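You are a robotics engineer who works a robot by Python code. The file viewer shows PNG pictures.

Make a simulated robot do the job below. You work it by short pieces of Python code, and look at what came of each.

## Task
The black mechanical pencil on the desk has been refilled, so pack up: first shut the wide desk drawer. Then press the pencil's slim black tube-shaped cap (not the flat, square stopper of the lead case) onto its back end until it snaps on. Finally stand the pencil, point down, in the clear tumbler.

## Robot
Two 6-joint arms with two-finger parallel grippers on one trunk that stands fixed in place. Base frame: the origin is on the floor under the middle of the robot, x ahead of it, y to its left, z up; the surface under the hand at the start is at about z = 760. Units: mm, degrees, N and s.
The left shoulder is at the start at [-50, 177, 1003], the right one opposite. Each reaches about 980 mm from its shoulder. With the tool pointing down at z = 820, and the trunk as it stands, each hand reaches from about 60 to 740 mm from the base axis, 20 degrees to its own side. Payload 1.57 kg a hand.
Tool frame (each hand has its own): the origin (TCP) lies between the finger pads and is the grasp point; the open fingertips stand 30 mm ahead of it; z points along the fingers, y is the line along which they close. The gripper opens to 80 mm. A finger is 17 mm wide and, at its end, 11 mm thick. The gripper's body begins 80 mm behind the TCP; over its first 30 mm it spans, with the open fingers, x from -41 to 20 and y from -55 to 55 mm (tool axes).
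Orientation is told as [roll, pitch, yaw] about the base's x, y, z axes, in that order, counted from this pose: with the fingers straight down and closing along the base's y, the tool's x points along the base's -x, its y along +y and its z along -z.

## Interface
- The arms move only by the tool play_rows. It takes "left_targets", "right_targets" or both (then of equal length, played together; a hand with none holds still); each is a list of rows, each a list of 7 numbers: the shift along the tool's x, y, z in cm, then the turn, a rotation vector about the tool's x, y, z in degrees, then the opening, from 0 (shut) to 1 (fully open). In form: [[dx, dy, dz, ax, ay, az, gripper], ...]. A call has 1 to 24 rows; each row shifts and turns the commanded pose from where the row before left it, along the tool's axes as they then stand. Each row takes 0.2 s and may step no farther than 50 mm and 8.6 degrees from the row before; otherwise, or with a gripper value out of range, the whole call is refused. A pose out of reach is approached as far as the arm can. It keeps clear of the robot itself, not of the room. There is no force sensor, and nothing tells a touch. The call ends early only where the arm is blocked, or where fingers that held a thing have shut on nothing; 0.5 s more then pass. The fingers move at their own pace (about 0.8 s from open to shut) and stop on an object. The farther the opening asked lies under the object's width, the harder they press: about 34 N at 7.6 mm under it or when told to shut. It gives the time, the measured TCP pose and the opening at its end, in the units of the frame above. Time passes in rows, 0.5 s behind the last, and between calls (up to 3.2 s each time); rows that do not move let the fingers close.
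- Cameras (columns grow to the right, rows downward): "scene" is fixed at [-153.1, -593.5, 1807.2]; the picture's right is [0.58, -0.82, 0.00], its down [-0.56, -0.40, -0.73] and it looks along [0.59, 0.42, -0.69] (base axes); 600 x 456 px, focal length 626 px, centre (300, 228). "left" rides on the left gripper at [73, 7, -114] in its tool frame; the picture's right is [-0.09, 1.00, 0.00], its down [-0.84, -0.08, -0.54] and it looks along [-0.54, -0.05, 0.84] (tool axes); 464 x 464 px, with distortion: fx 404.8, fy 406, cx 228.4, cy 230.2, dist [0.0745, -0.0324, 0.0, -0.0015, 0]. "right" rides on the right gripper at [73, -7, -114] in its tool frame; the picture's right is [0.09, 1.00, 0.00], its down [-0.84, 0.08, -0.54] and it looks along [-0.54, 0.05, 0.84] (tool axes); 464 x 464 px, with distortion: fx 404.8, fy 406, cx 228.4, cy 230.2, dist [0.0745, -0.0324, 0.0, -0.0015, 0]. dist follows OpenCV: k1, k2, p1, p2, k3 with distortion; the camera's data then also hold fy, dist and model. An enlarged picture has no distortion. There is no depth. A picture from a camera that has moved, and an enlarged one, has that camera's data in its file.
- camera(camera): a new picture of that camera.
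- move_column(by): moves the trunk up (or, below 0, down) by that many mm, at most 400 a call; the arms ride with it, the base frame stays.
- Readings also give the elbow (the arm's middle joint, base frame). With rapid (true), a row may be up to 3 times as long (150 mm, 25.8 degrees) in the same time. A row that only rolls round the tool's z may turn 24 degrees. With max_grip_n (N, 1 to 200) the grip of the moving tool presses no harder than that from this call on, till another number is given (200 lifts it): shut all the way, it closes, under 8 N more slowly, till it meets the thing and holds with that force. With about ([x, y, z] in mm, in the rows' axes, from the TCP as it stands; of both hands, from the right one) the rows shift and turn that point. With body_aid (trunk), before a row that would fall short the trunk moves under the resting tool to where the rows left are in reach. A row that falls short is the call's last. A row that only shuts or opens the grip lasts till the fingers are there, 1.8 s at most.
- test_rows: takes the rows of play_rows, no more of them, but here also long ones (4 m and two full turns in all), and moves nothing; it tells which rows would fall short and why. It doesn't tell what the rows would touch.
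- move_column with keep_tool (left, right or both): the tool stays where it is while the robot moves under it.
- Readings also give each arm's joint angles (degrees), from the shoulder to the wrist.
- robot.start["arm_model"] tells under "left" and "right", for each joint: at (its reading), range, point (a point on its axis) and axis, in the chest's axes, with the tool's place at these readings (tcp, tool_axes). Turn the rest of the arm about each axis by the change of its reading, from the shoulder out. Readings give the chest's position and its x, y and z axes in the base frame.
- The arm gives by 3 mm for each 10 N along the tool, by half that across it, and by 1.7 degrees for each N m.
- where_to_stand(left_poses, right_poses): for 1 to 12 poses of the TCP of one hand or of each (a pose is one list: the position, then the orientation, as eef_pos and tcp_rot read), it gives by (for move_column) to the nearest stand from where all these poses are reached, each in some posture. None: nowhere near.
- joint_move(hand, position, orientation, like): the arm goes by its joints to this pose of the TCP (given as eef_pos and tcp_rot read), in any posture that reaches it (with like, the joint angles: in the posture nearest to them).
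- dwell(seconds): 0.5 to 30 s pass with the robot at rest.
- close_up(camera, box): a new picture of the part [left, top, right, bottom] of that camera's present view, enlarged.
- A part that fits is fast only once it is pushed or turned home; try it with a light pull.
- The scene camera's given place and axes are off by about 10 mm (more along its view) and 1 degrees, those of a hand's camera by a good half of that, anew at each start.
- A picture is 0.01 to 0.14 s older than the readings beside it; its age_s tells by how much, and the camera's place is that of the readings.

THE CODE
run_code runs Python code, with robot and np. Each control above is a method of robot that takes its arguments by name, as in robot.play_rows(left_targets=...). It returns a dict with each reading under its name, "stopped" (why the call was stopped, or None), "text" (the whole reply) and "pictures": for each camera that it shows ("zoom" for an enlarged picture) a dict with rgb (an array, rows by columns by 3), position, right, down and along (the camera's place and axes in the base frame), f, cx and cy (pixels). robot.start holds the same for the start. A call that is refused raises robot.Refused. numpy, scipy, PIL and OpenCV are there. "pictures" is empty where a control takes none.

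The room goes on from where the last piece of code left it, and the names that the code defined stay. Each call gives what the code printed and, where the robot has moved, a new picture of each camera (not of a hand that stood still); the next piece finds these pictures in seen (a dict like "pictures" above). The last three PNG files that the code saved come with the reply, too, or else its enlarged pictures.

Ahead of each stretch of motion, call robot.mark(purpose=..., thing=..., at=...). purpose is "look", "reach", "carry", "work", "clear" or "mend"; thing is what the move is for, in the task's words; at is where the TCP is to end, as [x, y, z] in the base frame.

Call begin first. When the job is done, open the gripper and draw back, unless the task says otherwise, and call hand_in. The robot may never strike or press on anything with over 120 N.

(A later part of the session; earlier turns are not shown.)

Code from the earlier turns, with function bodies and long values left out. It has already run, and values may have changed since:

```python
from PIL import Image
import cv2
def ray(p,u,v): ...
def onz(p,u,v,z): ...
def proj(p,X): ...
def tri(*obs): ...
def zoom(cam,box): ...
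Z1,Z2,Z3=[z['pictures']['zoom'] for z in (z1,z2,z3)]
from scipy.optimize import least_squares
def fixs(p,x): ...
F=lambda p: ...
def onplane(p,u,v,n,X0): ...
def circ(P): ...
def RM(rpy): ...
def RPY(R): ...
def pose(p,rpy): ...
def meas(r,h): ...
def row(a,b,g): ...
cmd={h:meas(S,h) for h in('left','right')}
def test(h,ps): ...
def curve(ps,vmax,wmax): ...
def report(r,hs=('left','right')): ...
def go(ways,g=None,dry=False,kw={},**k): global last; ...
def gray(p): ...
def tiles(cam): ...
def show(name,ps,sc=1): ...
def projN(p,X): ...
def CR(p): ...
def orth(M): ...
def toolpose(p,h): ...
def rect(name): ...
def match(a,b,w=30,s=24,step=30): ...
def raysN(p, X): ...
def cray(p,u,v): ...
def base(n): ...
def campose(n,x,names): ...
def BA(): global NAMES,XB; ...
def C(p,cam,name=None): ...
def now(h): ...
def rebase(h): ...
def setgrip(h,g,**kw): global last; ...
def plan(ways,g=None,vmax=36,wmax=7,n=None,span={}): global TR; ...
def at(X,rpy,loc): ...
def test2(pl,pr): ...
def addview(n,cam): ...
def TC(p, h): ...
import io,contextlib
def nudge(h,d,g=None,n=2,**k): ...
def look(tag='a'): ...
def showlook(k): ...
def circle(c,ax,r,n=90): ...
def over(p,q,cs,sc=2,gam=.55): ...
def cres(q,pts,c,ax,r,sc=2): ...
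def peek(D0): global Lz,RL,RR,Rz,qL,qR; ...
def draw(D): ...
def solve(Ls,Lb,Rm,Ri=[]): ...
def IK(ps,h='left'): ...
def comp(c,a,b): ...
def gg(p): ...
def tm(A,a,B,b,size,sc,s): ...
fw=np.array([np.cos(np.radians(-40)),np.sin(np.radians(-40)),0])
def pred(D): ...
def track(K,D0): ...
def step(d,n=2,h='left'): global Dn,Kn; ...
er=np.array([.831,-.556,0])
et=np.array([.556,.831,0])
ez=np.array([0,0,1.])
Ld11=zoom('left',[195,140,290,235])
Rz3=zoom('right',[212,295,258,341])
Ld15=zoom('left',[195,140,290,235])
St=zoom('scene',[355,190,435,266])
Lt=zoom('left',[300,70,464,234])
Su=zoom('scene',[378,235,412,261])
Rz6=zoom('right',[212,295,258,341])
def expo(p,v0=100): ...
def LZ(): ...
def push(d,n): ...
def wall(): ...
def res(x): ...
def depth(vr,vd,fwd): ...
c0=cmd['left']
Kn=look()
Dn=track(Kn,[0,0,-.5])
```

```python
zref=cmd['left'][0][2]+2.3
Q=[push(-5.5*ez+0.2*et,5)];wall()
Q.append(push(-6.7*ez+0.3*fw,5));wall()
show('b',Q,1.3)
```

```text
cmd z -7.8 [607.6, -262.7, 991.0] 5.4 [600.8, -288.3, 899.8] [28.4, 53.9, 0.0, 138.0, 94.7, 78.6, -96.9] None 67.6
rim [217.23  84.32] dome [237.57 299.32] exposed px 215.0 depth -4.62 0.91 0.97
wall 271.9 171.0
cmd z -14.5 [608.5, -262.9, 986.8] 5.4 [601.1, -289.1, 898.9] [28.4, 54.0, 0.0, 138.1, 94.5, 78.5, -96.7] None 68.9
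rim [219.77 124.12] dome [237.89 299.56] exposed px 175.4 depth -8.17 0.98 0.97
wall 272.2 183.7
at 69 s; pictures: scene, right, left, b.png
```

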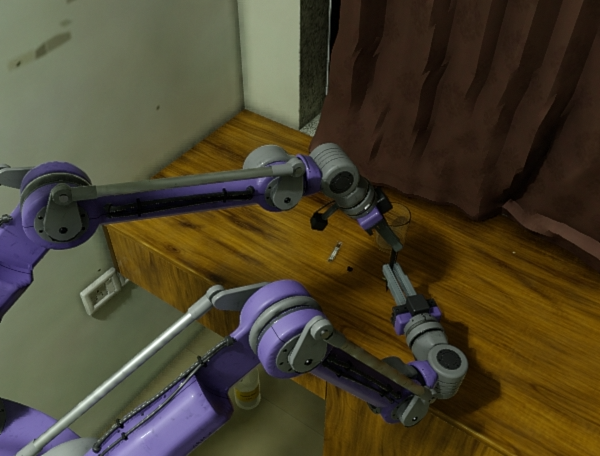

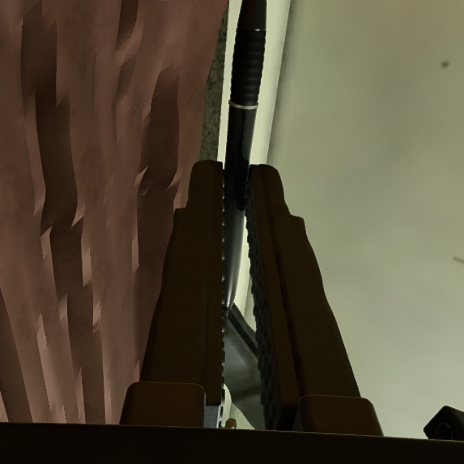

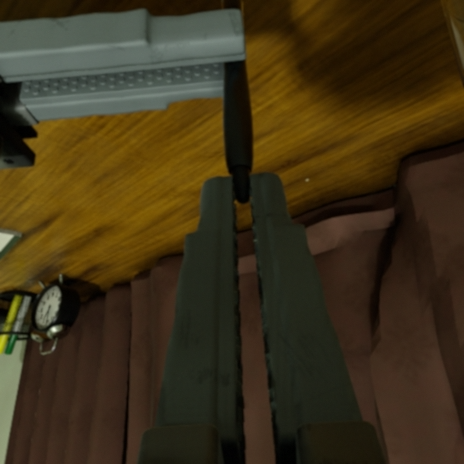

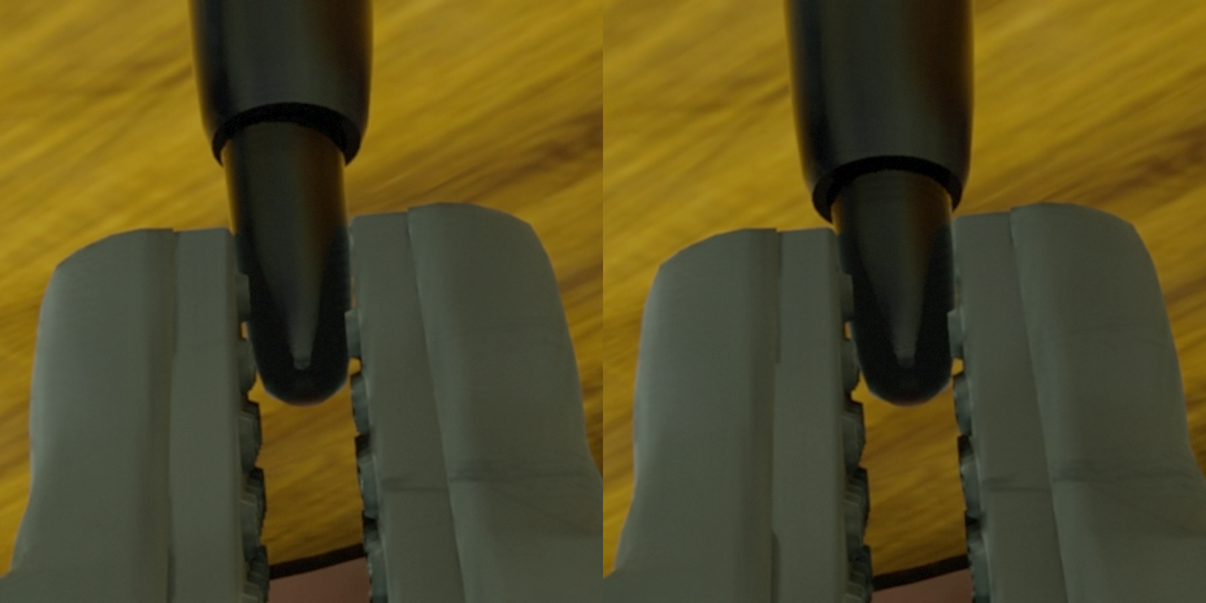

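```python
Q=[push(6.0*ez-0.3*fw,6)];wall()
for i in range(3):
    with contextlib.redirect_stdout(io.StringIO()): dd=expo(Q[-1])
    if dd>-6.3:break
    Q.append(push(min(1.2,max(.5,-dd-6.0))*ez,2));wall()
show('b',Q)
```

```text
cmd z -8.5 [609.0, -263.5, 990.7] 5.4 [601.8, -288.2, 900.0] [28.4, 53.9, 0.0, 138.1, 94.8, 78.6, -96.9] None 70.2
rim [216.86  98.32] dome [238.04 299.46] exposed px 201.1 depth -5.87 0.98 0.97
wall 271.9 166.1
at 70 s; pictures: scene, right, left, b.png
```

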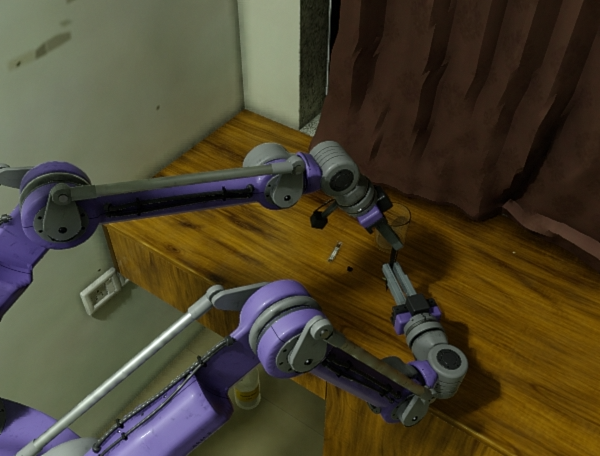

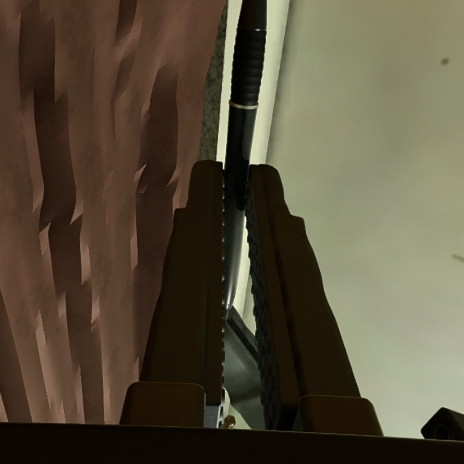

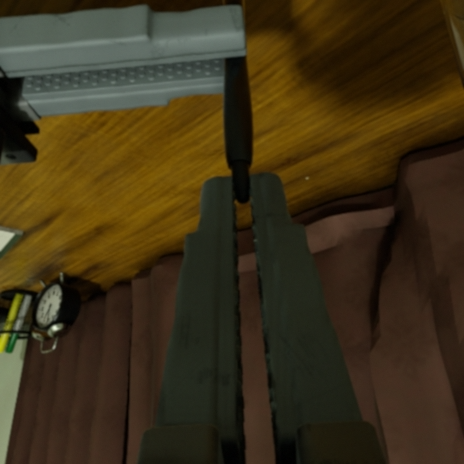

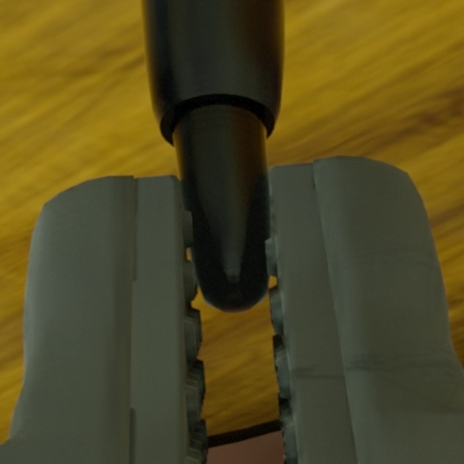

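```python
robot.mark(purpose='clear',thing="pencil's cap",at=[540,-110,1040])
setgrip('left',0.3);Qf=LZ();expo(Qf);wall()
show('b',[Ld11,Ld15,Qf],1.3);show('a',[Rz3,Rz6,zoom('right',[212,295,258,341])],1.3)
```

```text
left [607.3, -264.0, 990.6] [0.0, -33.2, -40.1] gap 24.6 err [-1.77 -0.77  0.91] [-0.06 -0.08 -0.1 ] q [-34.1, 42.4, 0.0, 91.5, -0.3, 50.7, -7.3]
t 71.0 stopped None chest [-79.1, 0.4, 1006.7]
rim [233.87 117.33] dome [245.84 323.16] exposed px 205.8 depth -5.57 0.99 1.0
wall 273.7 161.7
at 71 s; pictures: scene, right, left, b.png, a.png
```

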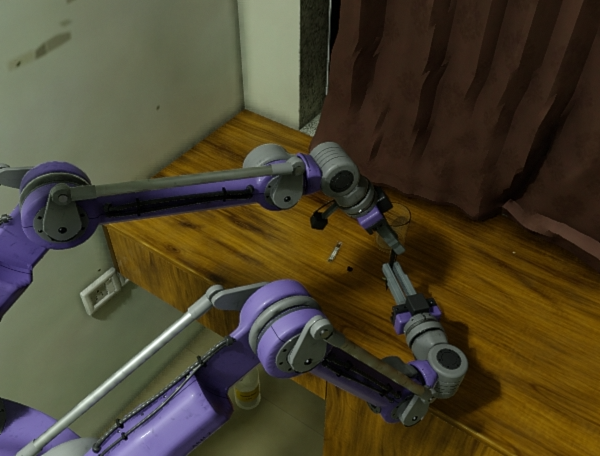

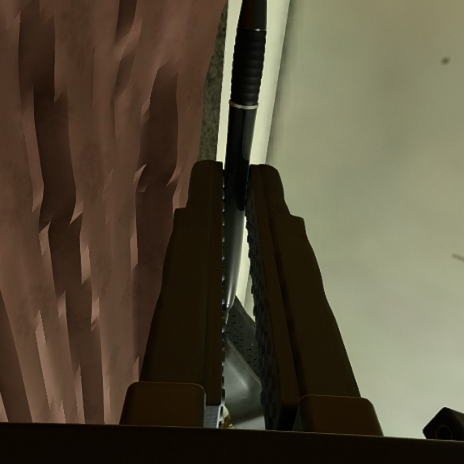

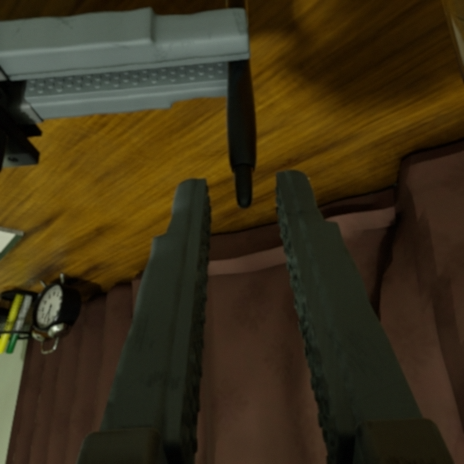

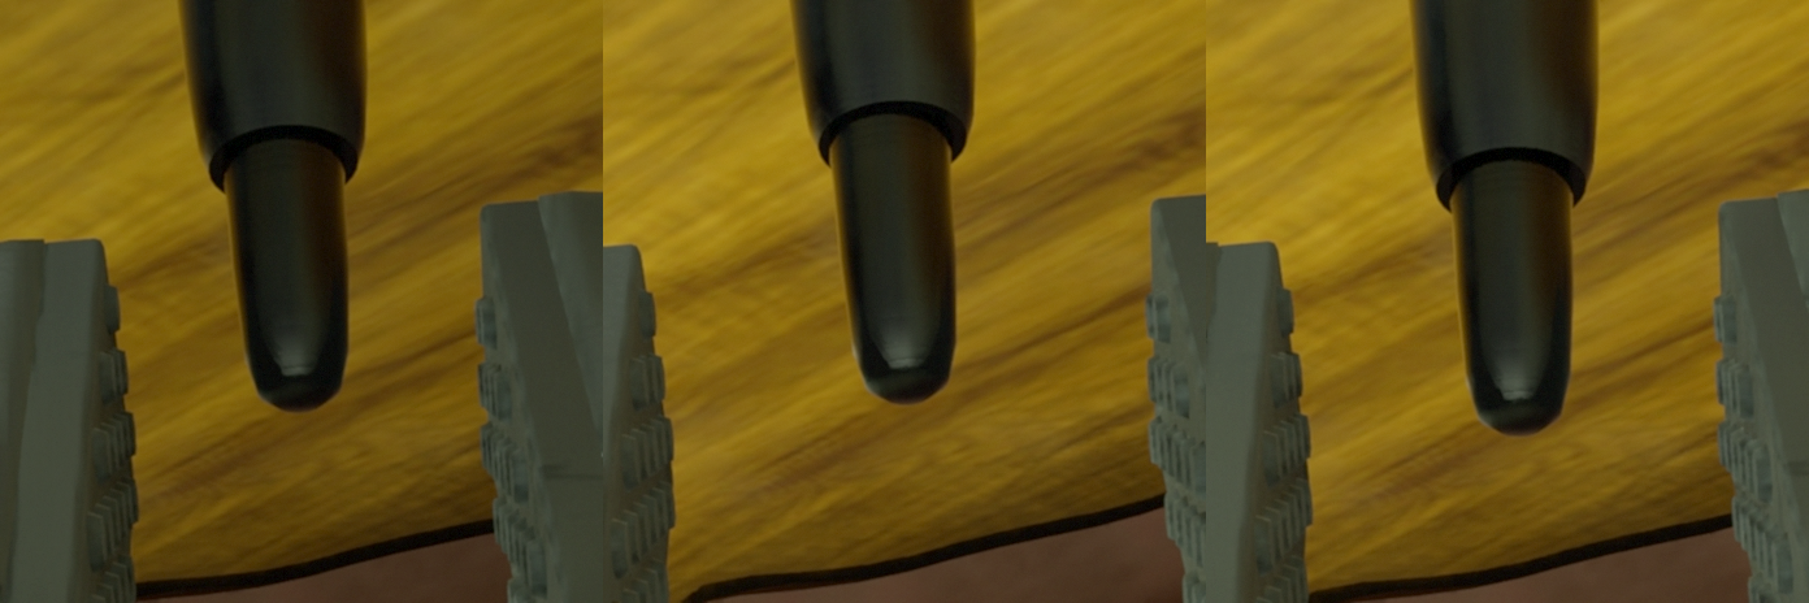

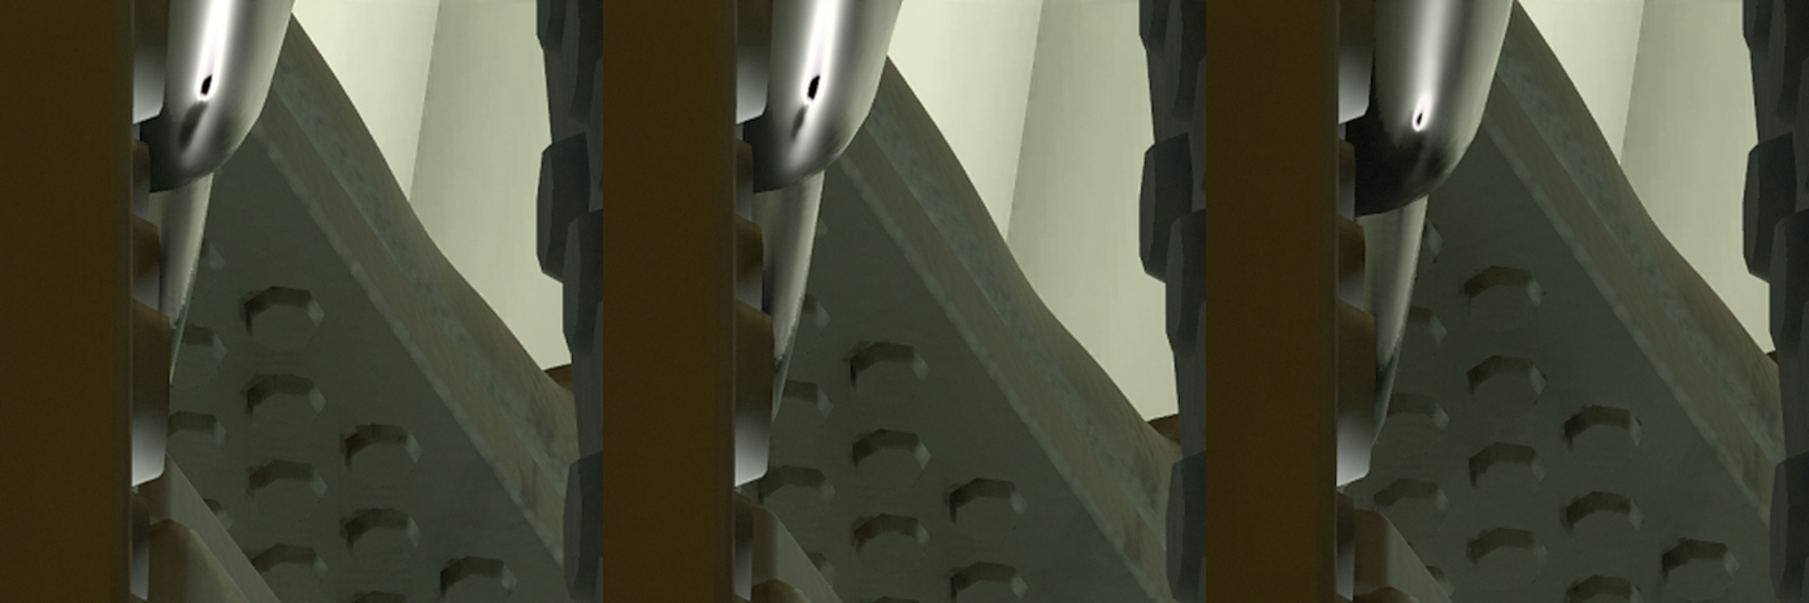

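```python
c=cmd['left']
go({'left':[(c[0]-35*c[1][:,2],c[1]),(np.array([540,-110,1040.]),c[1])]},vmax=30)
Su2=zoom('scene',[378,235,412,261]);Lp=zoom('left',[80,85,240,245])
Image.fromarray(np.hstack([over(Su,None,[],1.5,.5),over(Su2,None,[],1.5,.5)])).save('b.png')
tR,RR=now('right');q=C(Lp,'left')
pts=np.array([tR+RR@np.array(x) for x in([76,0,27.8],[8.5,15,30],[-8.5,15,30],[-8.5,4.4,30],[-8.5,-15,30],[8.5,18,-40],[-60.8,0,23.7])])
im=over(Lp,None,[])
for u,v in projN(q,pts):cv2.circle(im,(int(2*u),int(2*v)),3,(255,0,0),-1)
Image.fromarray(im).save('a.png')
```

```text
left 9 rows, max step 3.12 0.0
left [537.5, -109.6, 1038.5] [0.0, -33.2, -40.1] gap 24.6 err [-2.5  0.4 -1.5] [-0.06 -0.08 -0.1 ] q [-24.3, 15.8, 0.0, 98.6, 7.7, 51.3, -19.9]
right [602.0, -288.0, 900.4] [-42.8, -89.8, 92.7] gap 8.7 err [-1.61  1.53  0.4 ] [-0.2  -0.01 -0.1 ] q [28.4, 53.9, 0.0, 138.0, 94.8, 78.6, -97.0]
t 73.2 stopped None chest [-79.1, 0.5, 1006.7]
at 73 s; pictures: scene, right, left, b.png, a.png
```

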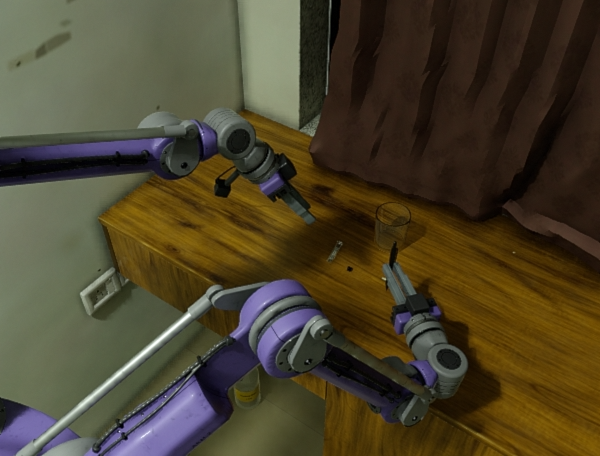

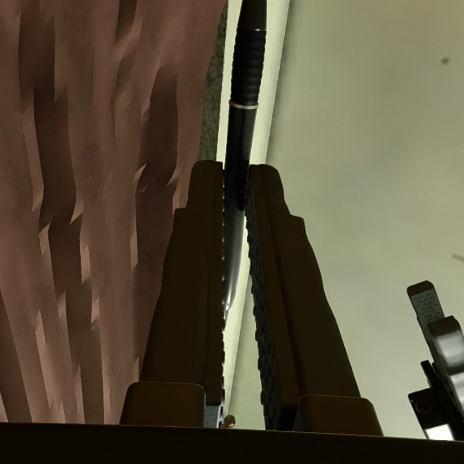

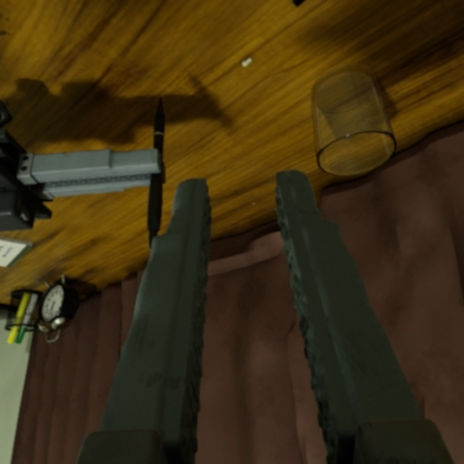

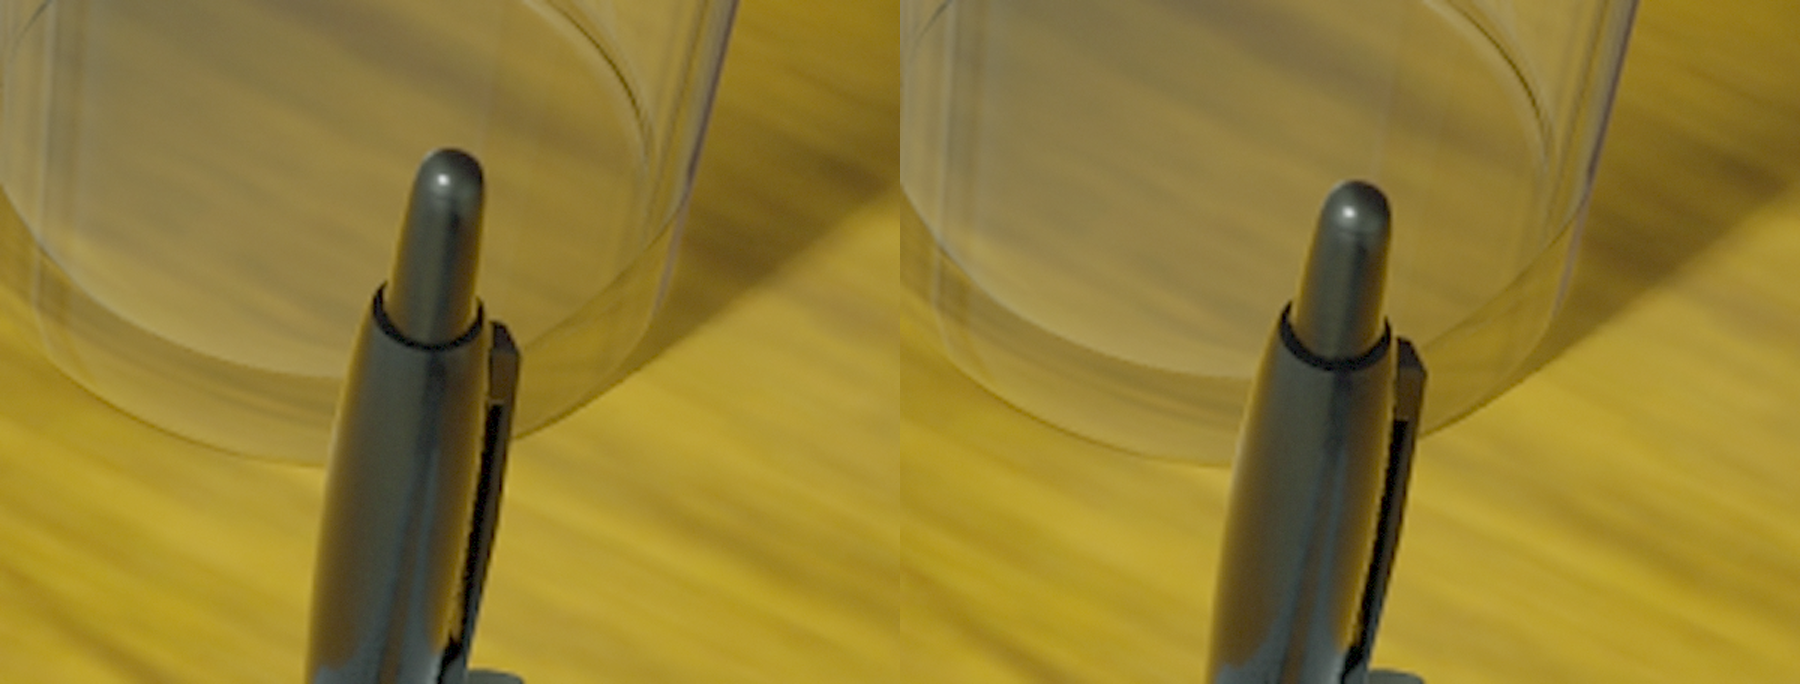

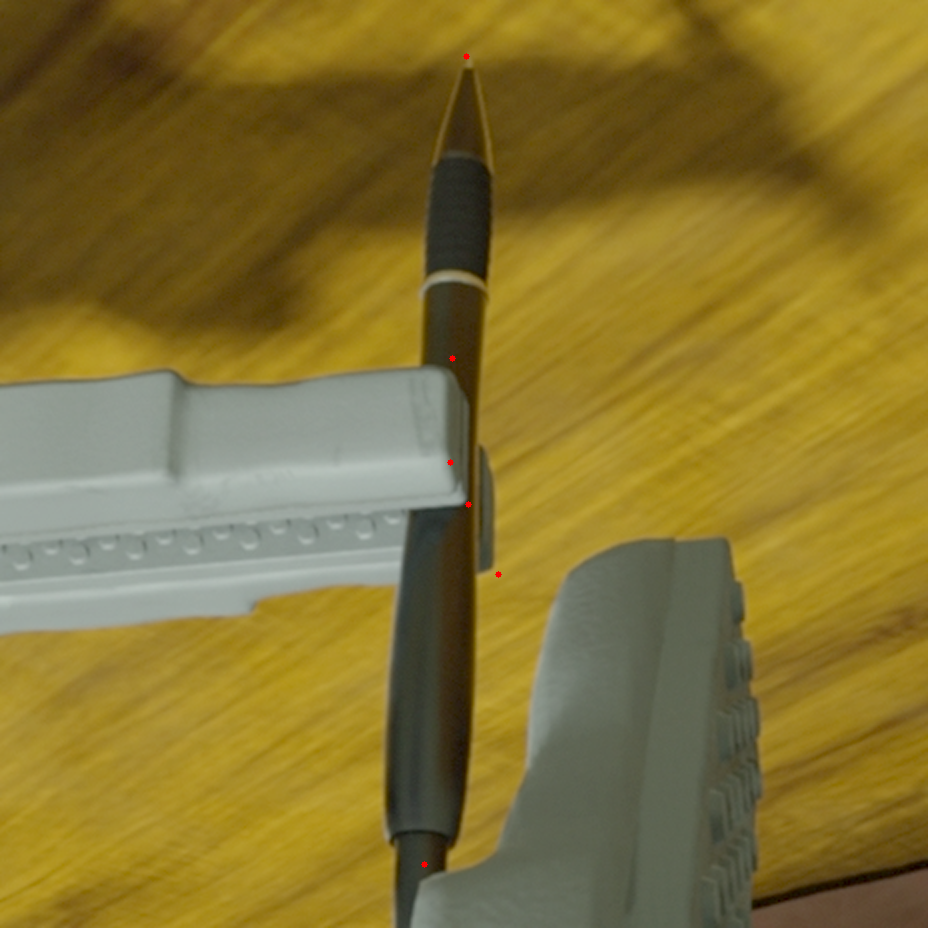

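```python
TCn=np.array([804.4,-177.4,0]);tipR=np.array([77,0,28.5]);backR=np.array([-60.8,0,23.7])
def wd(P):
    r=np.linalg.norm(P[:,:2]-TCn[:2],axis=1);a=np.array([33.2,768]);b=np.array([38.9,850]);X=np.c_[r,P[:,2]];t=np.clip((X-a)@(b-a)/((b-a)@(b-a)),0,1)
    return np.linalg.norm(X-a-t[:,None]*(b-a),axis=1)-1.2
def clear(ps,g):
    Fp=np.array([[x,s*(g/2+k*(11.5 if z>-3 else 15)),z] for x in(-9,9) for s in(-1,1) for k in(0,.5,1) for z in np.arange(-80,30.1,1)])
    Pn=np.array([tipR+(backR-tipR)*t for t in np.linspace(.2,1,60)])
    return round(float(wd(ps[0]+Fp@ps[1].T).min()),1),round(float(wd(ps[0]+Pn@ps[1].T).min()-5.5),1)
yaw=42;hd_=np.array([np.cos(np.radians(yaw)),np.sin(np.radians(yaw)),0])
def place(rad,z,phi):return at(TCn+rad*hd_+[0,0,z],[0,-90+phi,yaw],tipR)
for phi in(30,33,36,39):
    print(phi,[(rad,clear(place(rad,771,phi),17)) for rad in(-12,-16,-20,-24,-27)])
```

```text
30 [(-12, (-0.7, 1.2)), (-16, (2.7, 4.7)), (-20, (3.5, 8.2)), (-24, (1.7, 11.8)), (-27, (0.3, 14.3))]
33 [(-12, (-1.1, -3.6)), (-16, (-0.7, -0.3)), (-20, (2.7, 3.1)), (-24, (3.9, 6.5)), (-27, (2.4, 9.1))]
36 [(-12, (-1.2, -6.4)), (-16, (-1.0, -5.3)), (-20, (-0.6, -2.1)), (-24, (2.8, 1.3)), (-27, (4.6, 3.7))]
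39 [(-12, (-1.2, -6.4)), (-16, (-1.2, -6.3)), (-20, (-1.1, -6.2)), (-24, (-0.3, -4.0)), (-27, (2.1, -1.6))]
at 73 s; pictures: none, as the robot has not moved
```

```python
cmd['right']=(np.array([601.5,-288.2,900.6]),RR)
p3=place(-21,792,32)
wayR=[at([690,-240,862],[0,-80,47],tipR),at([760,-208,880],[0,-69,44],tipR),place(-14,866,27),place(-20,825,31),p3]
go({'right':wayR},dry=True,vmax=22)
for a in TR['right']:print(a[0]+a[1]@tipR,clear(a,8.7),wd((a[0]+a[1]@tipR)[None]))
robot.mark(purpose='carry',thing='black mechanical pencil',at=[float(x) for x in place(-21,771,32)[0]])
if 'every row is in reach' in test('right',[p3,place(-21,771,32)])['text'] and min(min(min(clear(a,8.7)),wd((a[0]+a[1]@tipR)[None])[0]) for a in TR['right'])>5:
    go({'right':wayR},vmax=22)
def tview():
    global Lt,St
    Lt=zoom('left',[285,60,445,220]);St=zoom('scene',[350,175,440,262]);tR,RR=now('right');print('tip',tR+RR@tipR,'rel',(tR+RR@tipR-TCn)@hd_,(tR+RR@tipR-TCn)@np.cross(ez,hd_),clear((tR,RR),17))
    cs=[circle(TCn+[0,0,851],ez,39,40),circle(TCn+[0,0,768],ez,31.5,40),(tR+RR@tipR)[None]]
    Image.fromarray(over(Lt,C(Lt,'left'),cs)).save('a.png');Image.fromarray(over(St,C(St,'scene'),cs)).save('b.png')
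tview()
```

```text
right 17 rows, max step 2.48 2.6
every row is in reach
[ 625.17 -264.92  827.23] (157.7, 154.4) [160.55]
[ 635.78 -261.18  834.39] (148.0, 143.0) [148.91]
[ 650.8  -255.64  843.67] (135.1, 127.3) [132.43]
[ 665.99 -249.77  851.89] (123.3, 112.2) [116.1]
[ 681.36 -243.58  858.8 ] (112.6, 97.5) [99.99]
[ 696.78 -237.2   864.36] (103.2, 83.5) [84.23]
[ 712.48 -230.55  869.83] (96.4, 71.0) [68.94]
[ 728.4  -223.51  874.81] (92.6, 60.8) [54.61]
[ 744.15 -216.1   878.47] (91.7, 53.7) [42.17]
[ 759.34 -208.35  880.  ] (91.8, 49.8) [32.69]
[ 777.4  -197.39  877.28] (89.8, 48.4) [26.6]
[ 792.54 -187.57  870.17] (81.2, 50.3) [29.59]
[ 792.84 -187.81  858.44] (68.2, 41.9) [23.62]
[ 790.57 -189.85  835.71] (45.4, 28.0) [18.05]
[ 789.23 -191.06  814.18] (25.7, 24.4) [14.76]
[ 788.92 -191.34  799.39] (16.2, 20.0) [13.31]
[ 788.79 -191.45  792.  ] (14.8, 16.2) [12.63]
every row is in reach
right 17 rows, max step 2.48 2.6
left [537.5, -110.5, 1036.9] [0.0, -33.2, -40.1] gap 24.6 err [-2.5 -0.5 -3.1] [-0.06 -0.08 -0.1 ] q [-24.4, 15.9, 0.0, 98.5, 7.5, 51.3, -19.7]
right [802.7, -179.5, 872.3] [0.4, -58.3, 41.3] gap 8.7 err [ 1.54  0.82 -0.1 ] [ 0.36 -0.08 -0.36] q [10.2, 64.7, 0.0, 102.0, 57.2, 54.2, -74.8]
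t 77.0 stopped None chest [-79.1, 0.4, 1006.7]
tip [ 789.05 -191.35  793.63] rel -20.736271877544553 -0.09519113994712572 (11.6, 17.0)
at 77 s; pictures: scene, right, a.png, b.png
```

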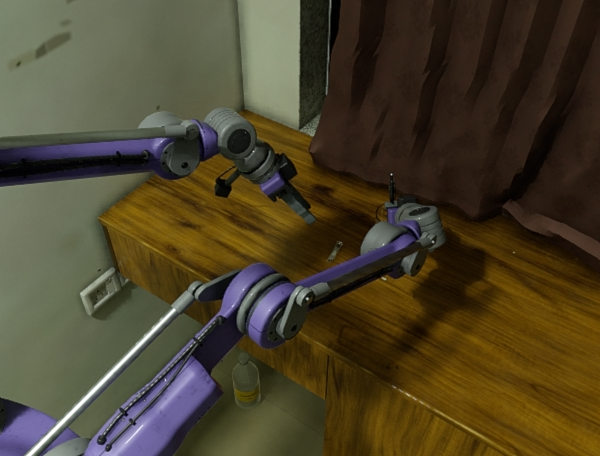

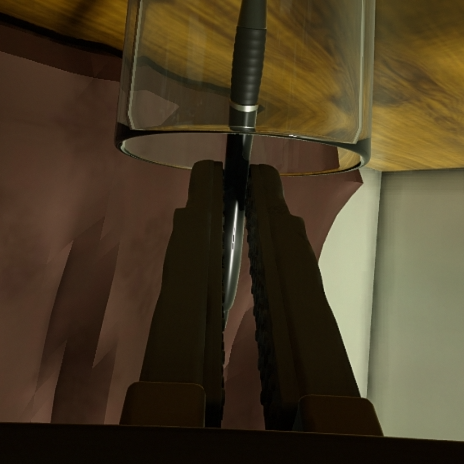

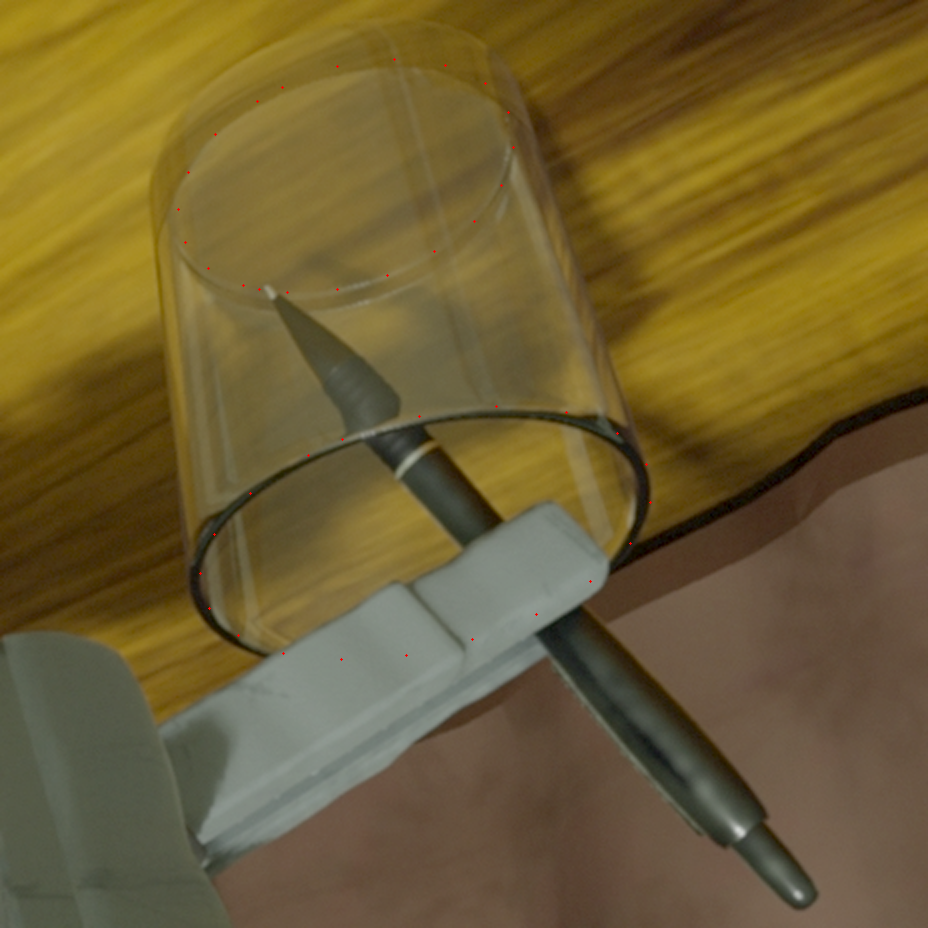

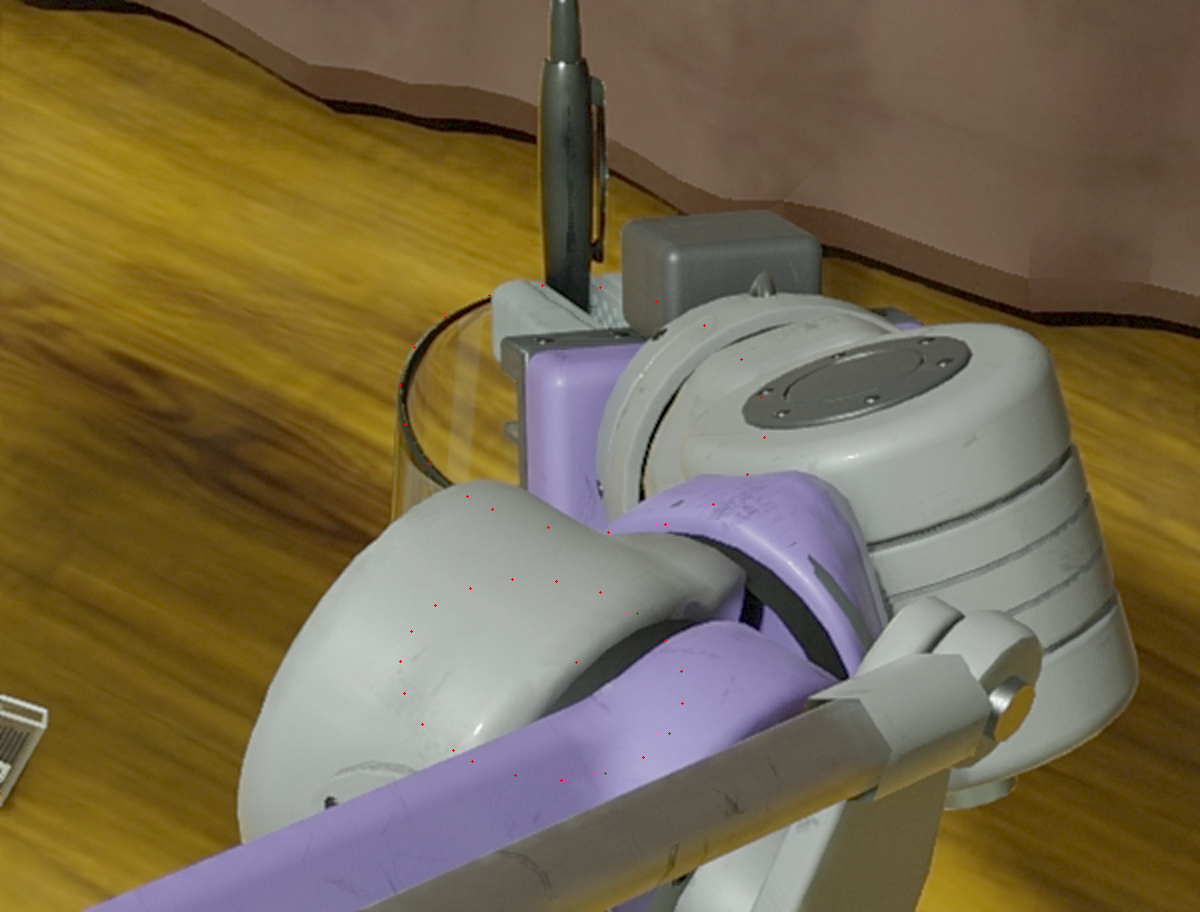

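```python
pr=C(seen['right'],'right');tR,RR=toolpose(seen['right'],'right')
rp_=np.array([(117,143),(366,160),(200,129),(280,134),(300,174),(160,163)],float)
def rr(x):
    uv=projN(pr,circle(x,ez,38.9,1500));return [np.linalg.norm(uv-p,axis=1).min() for p in rp_]
s=least_squares(rr,TCn+[0,0,851],diff_step=2e-4);print(s.x,s.fun,(s.x-TCn)@hd_)
if np.linalg.norm(s.x-TCn-[0,0,851])<4:
    nudge('right',-20.8*ez+0.5*np.r_[(s.x-TCn)[:2],0]-0.4*hd_,n=7);tview()
```

```text
[ 803.78 -178.31  852.3 ] [0.07 0.08 0.13 0.32 0.32 0.58] -1.0676777189529651
right 7 rows, max step 0.4 0.0
left [537.3, -110.4, 1037.0] [0.0, -33.2, -40.1] gap 24.6 err [-2.7 -0.4 -3. ] [-0.06 -0.08 -0.1 ] q [-24.4, 15.9, 0.0, 98.5, 7.5, 51.3, -19.7]
right [802.9, -181.3, 851.7] [0.5, -58.2, 41.3] gap 8.7 err [ 2.35 -0.26  0.1 ] [ 0.33  0.03 -0.28] q [10.3, 66.4, 0.0, 104.4, 57.3, 54.2, -74.8]
t 78.7 stopped None chest [-79.2, 0.5, 1006.8]
tip [ 787.64 -191.61  771.46] rel -21.962960648777383 0.6565277263865135 (4.3, 7.1)
at 79 s; pictures: scene, right, a.png, b.png
```

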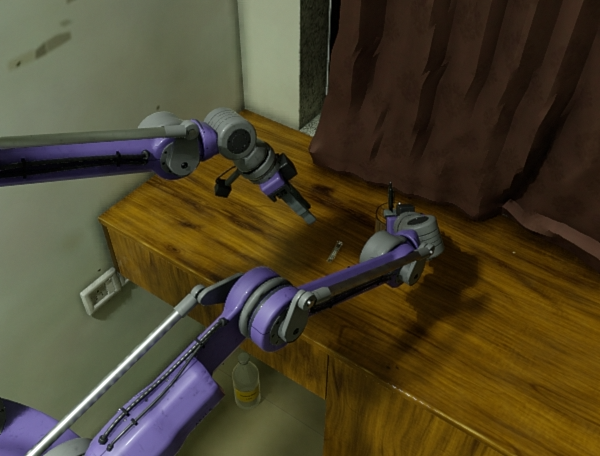

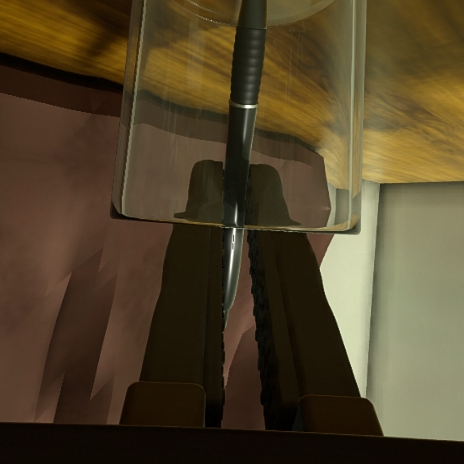

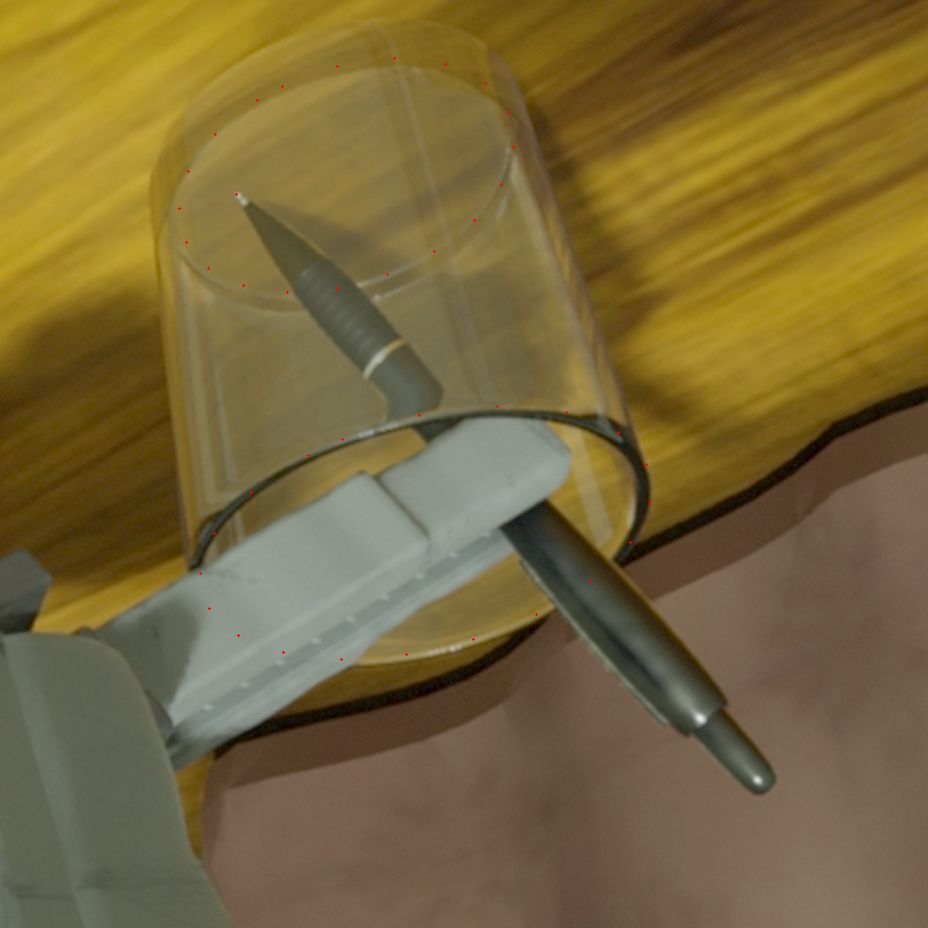

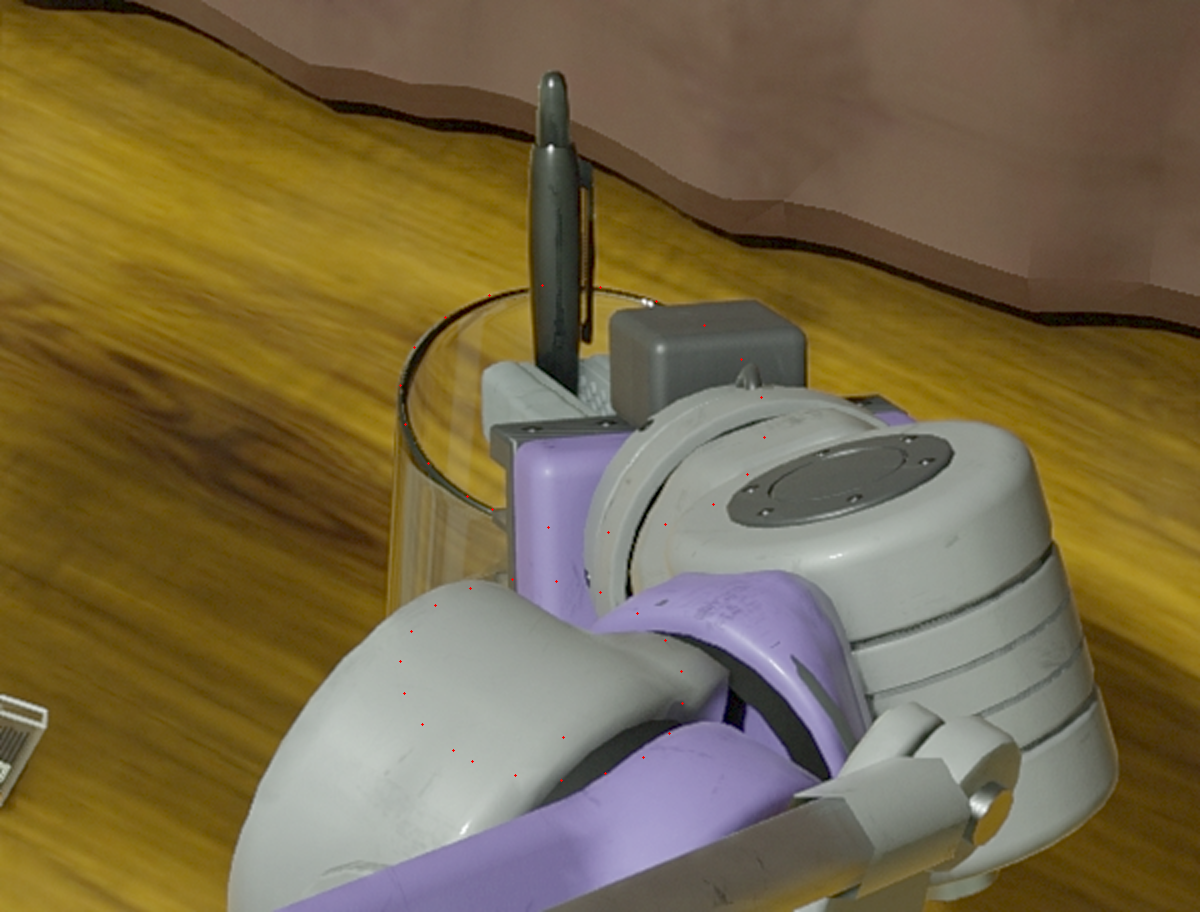

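```python
Sb=zoom('scene',[375,175,409,201]);Lb4=zoom('left',[385,160,455,230])
robot.mark(purpose='clear',thing='black mechanical pencil',at=[640,-345,985])
setgrip('right',0.21);tview()
```

```text
right [802.7, -181.3, 851.3] [0.5, -58.2, 41.4] gap 16.6 err [ 2.15 -0.26 -0.3 ] [ 0.33  0.03 -0.18] q [10.3, 66.3, 0.0, 104.5, 57.3, 54.2, -74.9]
t 79.4 stopped None chest [-79.2, 0.4, 1006.7]
tip [ 787.47 -191.73  771.07] rel -22.167474031353542 0.6789055920260161 (3.9, 7.1)
at 79 s; pictures: scene, right, a.png, b.png
```

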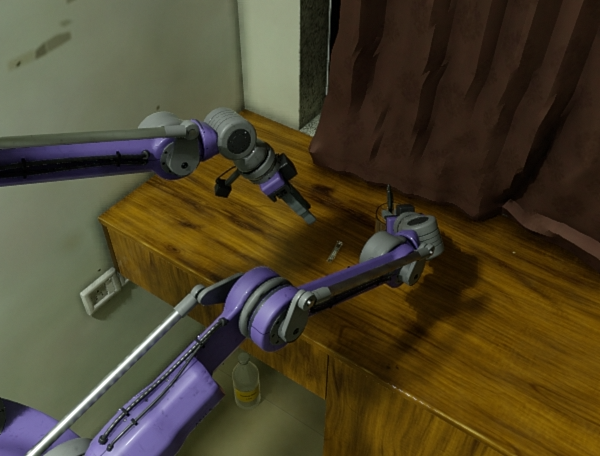

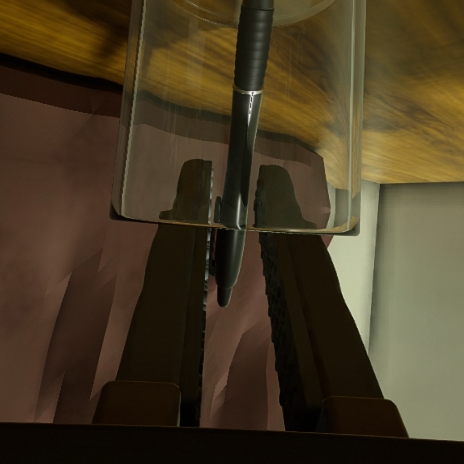

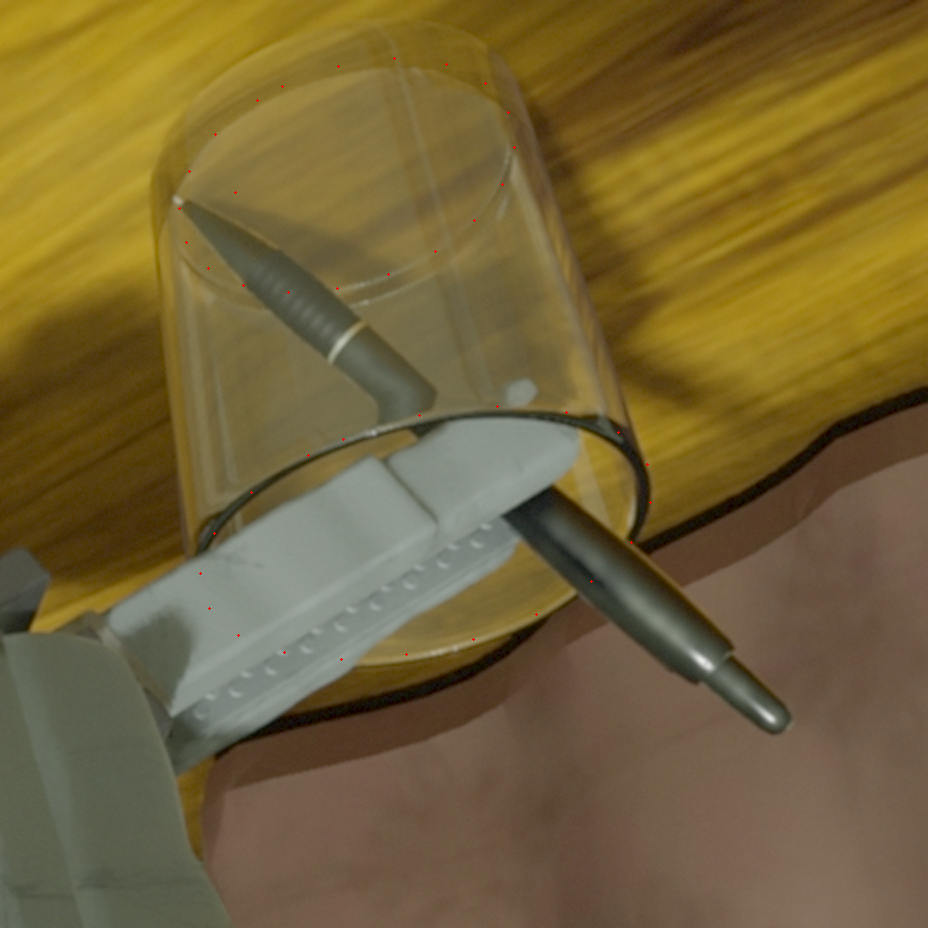

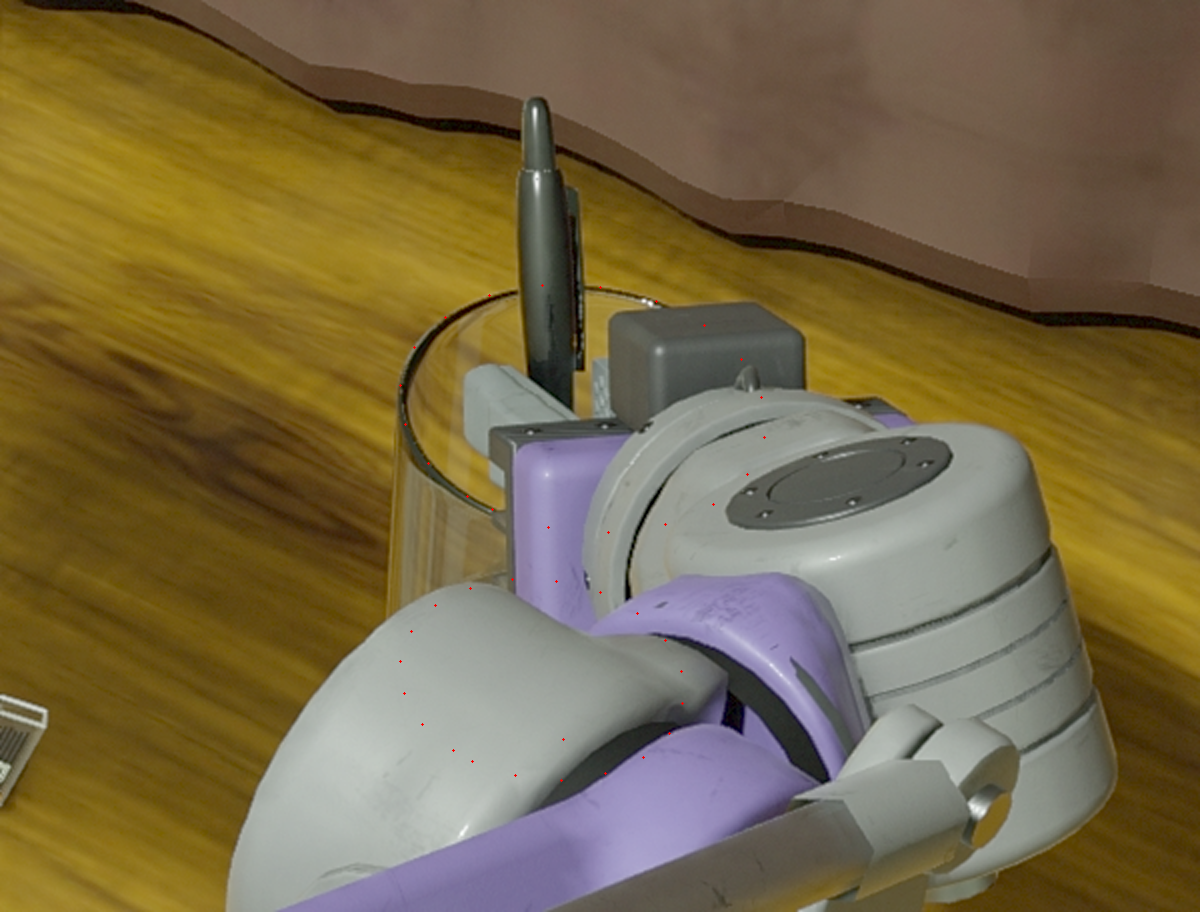

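```python
c=cmd['right'];zt=c[1][:,2]
wayR=[(c[0]-20*zt+6*ez,c[1]),(c[0]-75*zt+25*ez,c[1]),(np.array([640,-345,985.]),c[1])]
gf={'right':lambda s:0.21 if s<0.4 else 1.0}
go({'right':wayR},gf,dry=True,vmax=24);cl=[clear(a,17)[0] for a in TR['right']];print(cl)
if min(cl)>4: go({'right':wayR},gf,vmax=24)
Lf=zoom('left',[290,55,455,220]);Lb5=zoom('left',[385,160,455,230]);Sa=zoom('scene',[375,175,409,201])
show('a',[Lf,Lb4,Lb5],1.3);Image.fromarray(np.hstack([over(Sb,None,[],1.5,.5),over(Sa,None,[],1.5,.5)])).save('b.png')
show('c',[Z2,zoom('scene',[295,190,425,320]),zoom('scene',[290,325,390,401])])
```

```text
right 14 rows, max step 2.35 0.0
every row is in reach
[5.7, 10.3, 16.0, 27.5, 42.7, 59.6, 78.5, 98.4, 118.9, 139.8, 161.1, 182.7, 198.2, 206.1]
right 14 rows, max step 2.35 0.0
left [537.3, -110.5, 1037.0] [0.0, -33.2, -40.1] gap 24.6 err [-2.7 -0.5 -3. ] [-0.06 -0.08 -0.1 ] q [-24.4, 15.9, 0.0, 98.5, 7.6, 51.3, -19.7]
right [639.0, -345.0, 985.6] [0.0, -58.2, 41.8] gap 79.9 err [-1.   0.   0.6] [ 0.13 -0.15 -0.2 ] q [28.9, 37.2, 0.0, 108.9, 62.2, 70.4, -85.6]
t 82.6 stopped None chest [-79.3, 0.4, 1006.7]
at 83 s; pictures: scene, right, a.png, b.png, c.png
```

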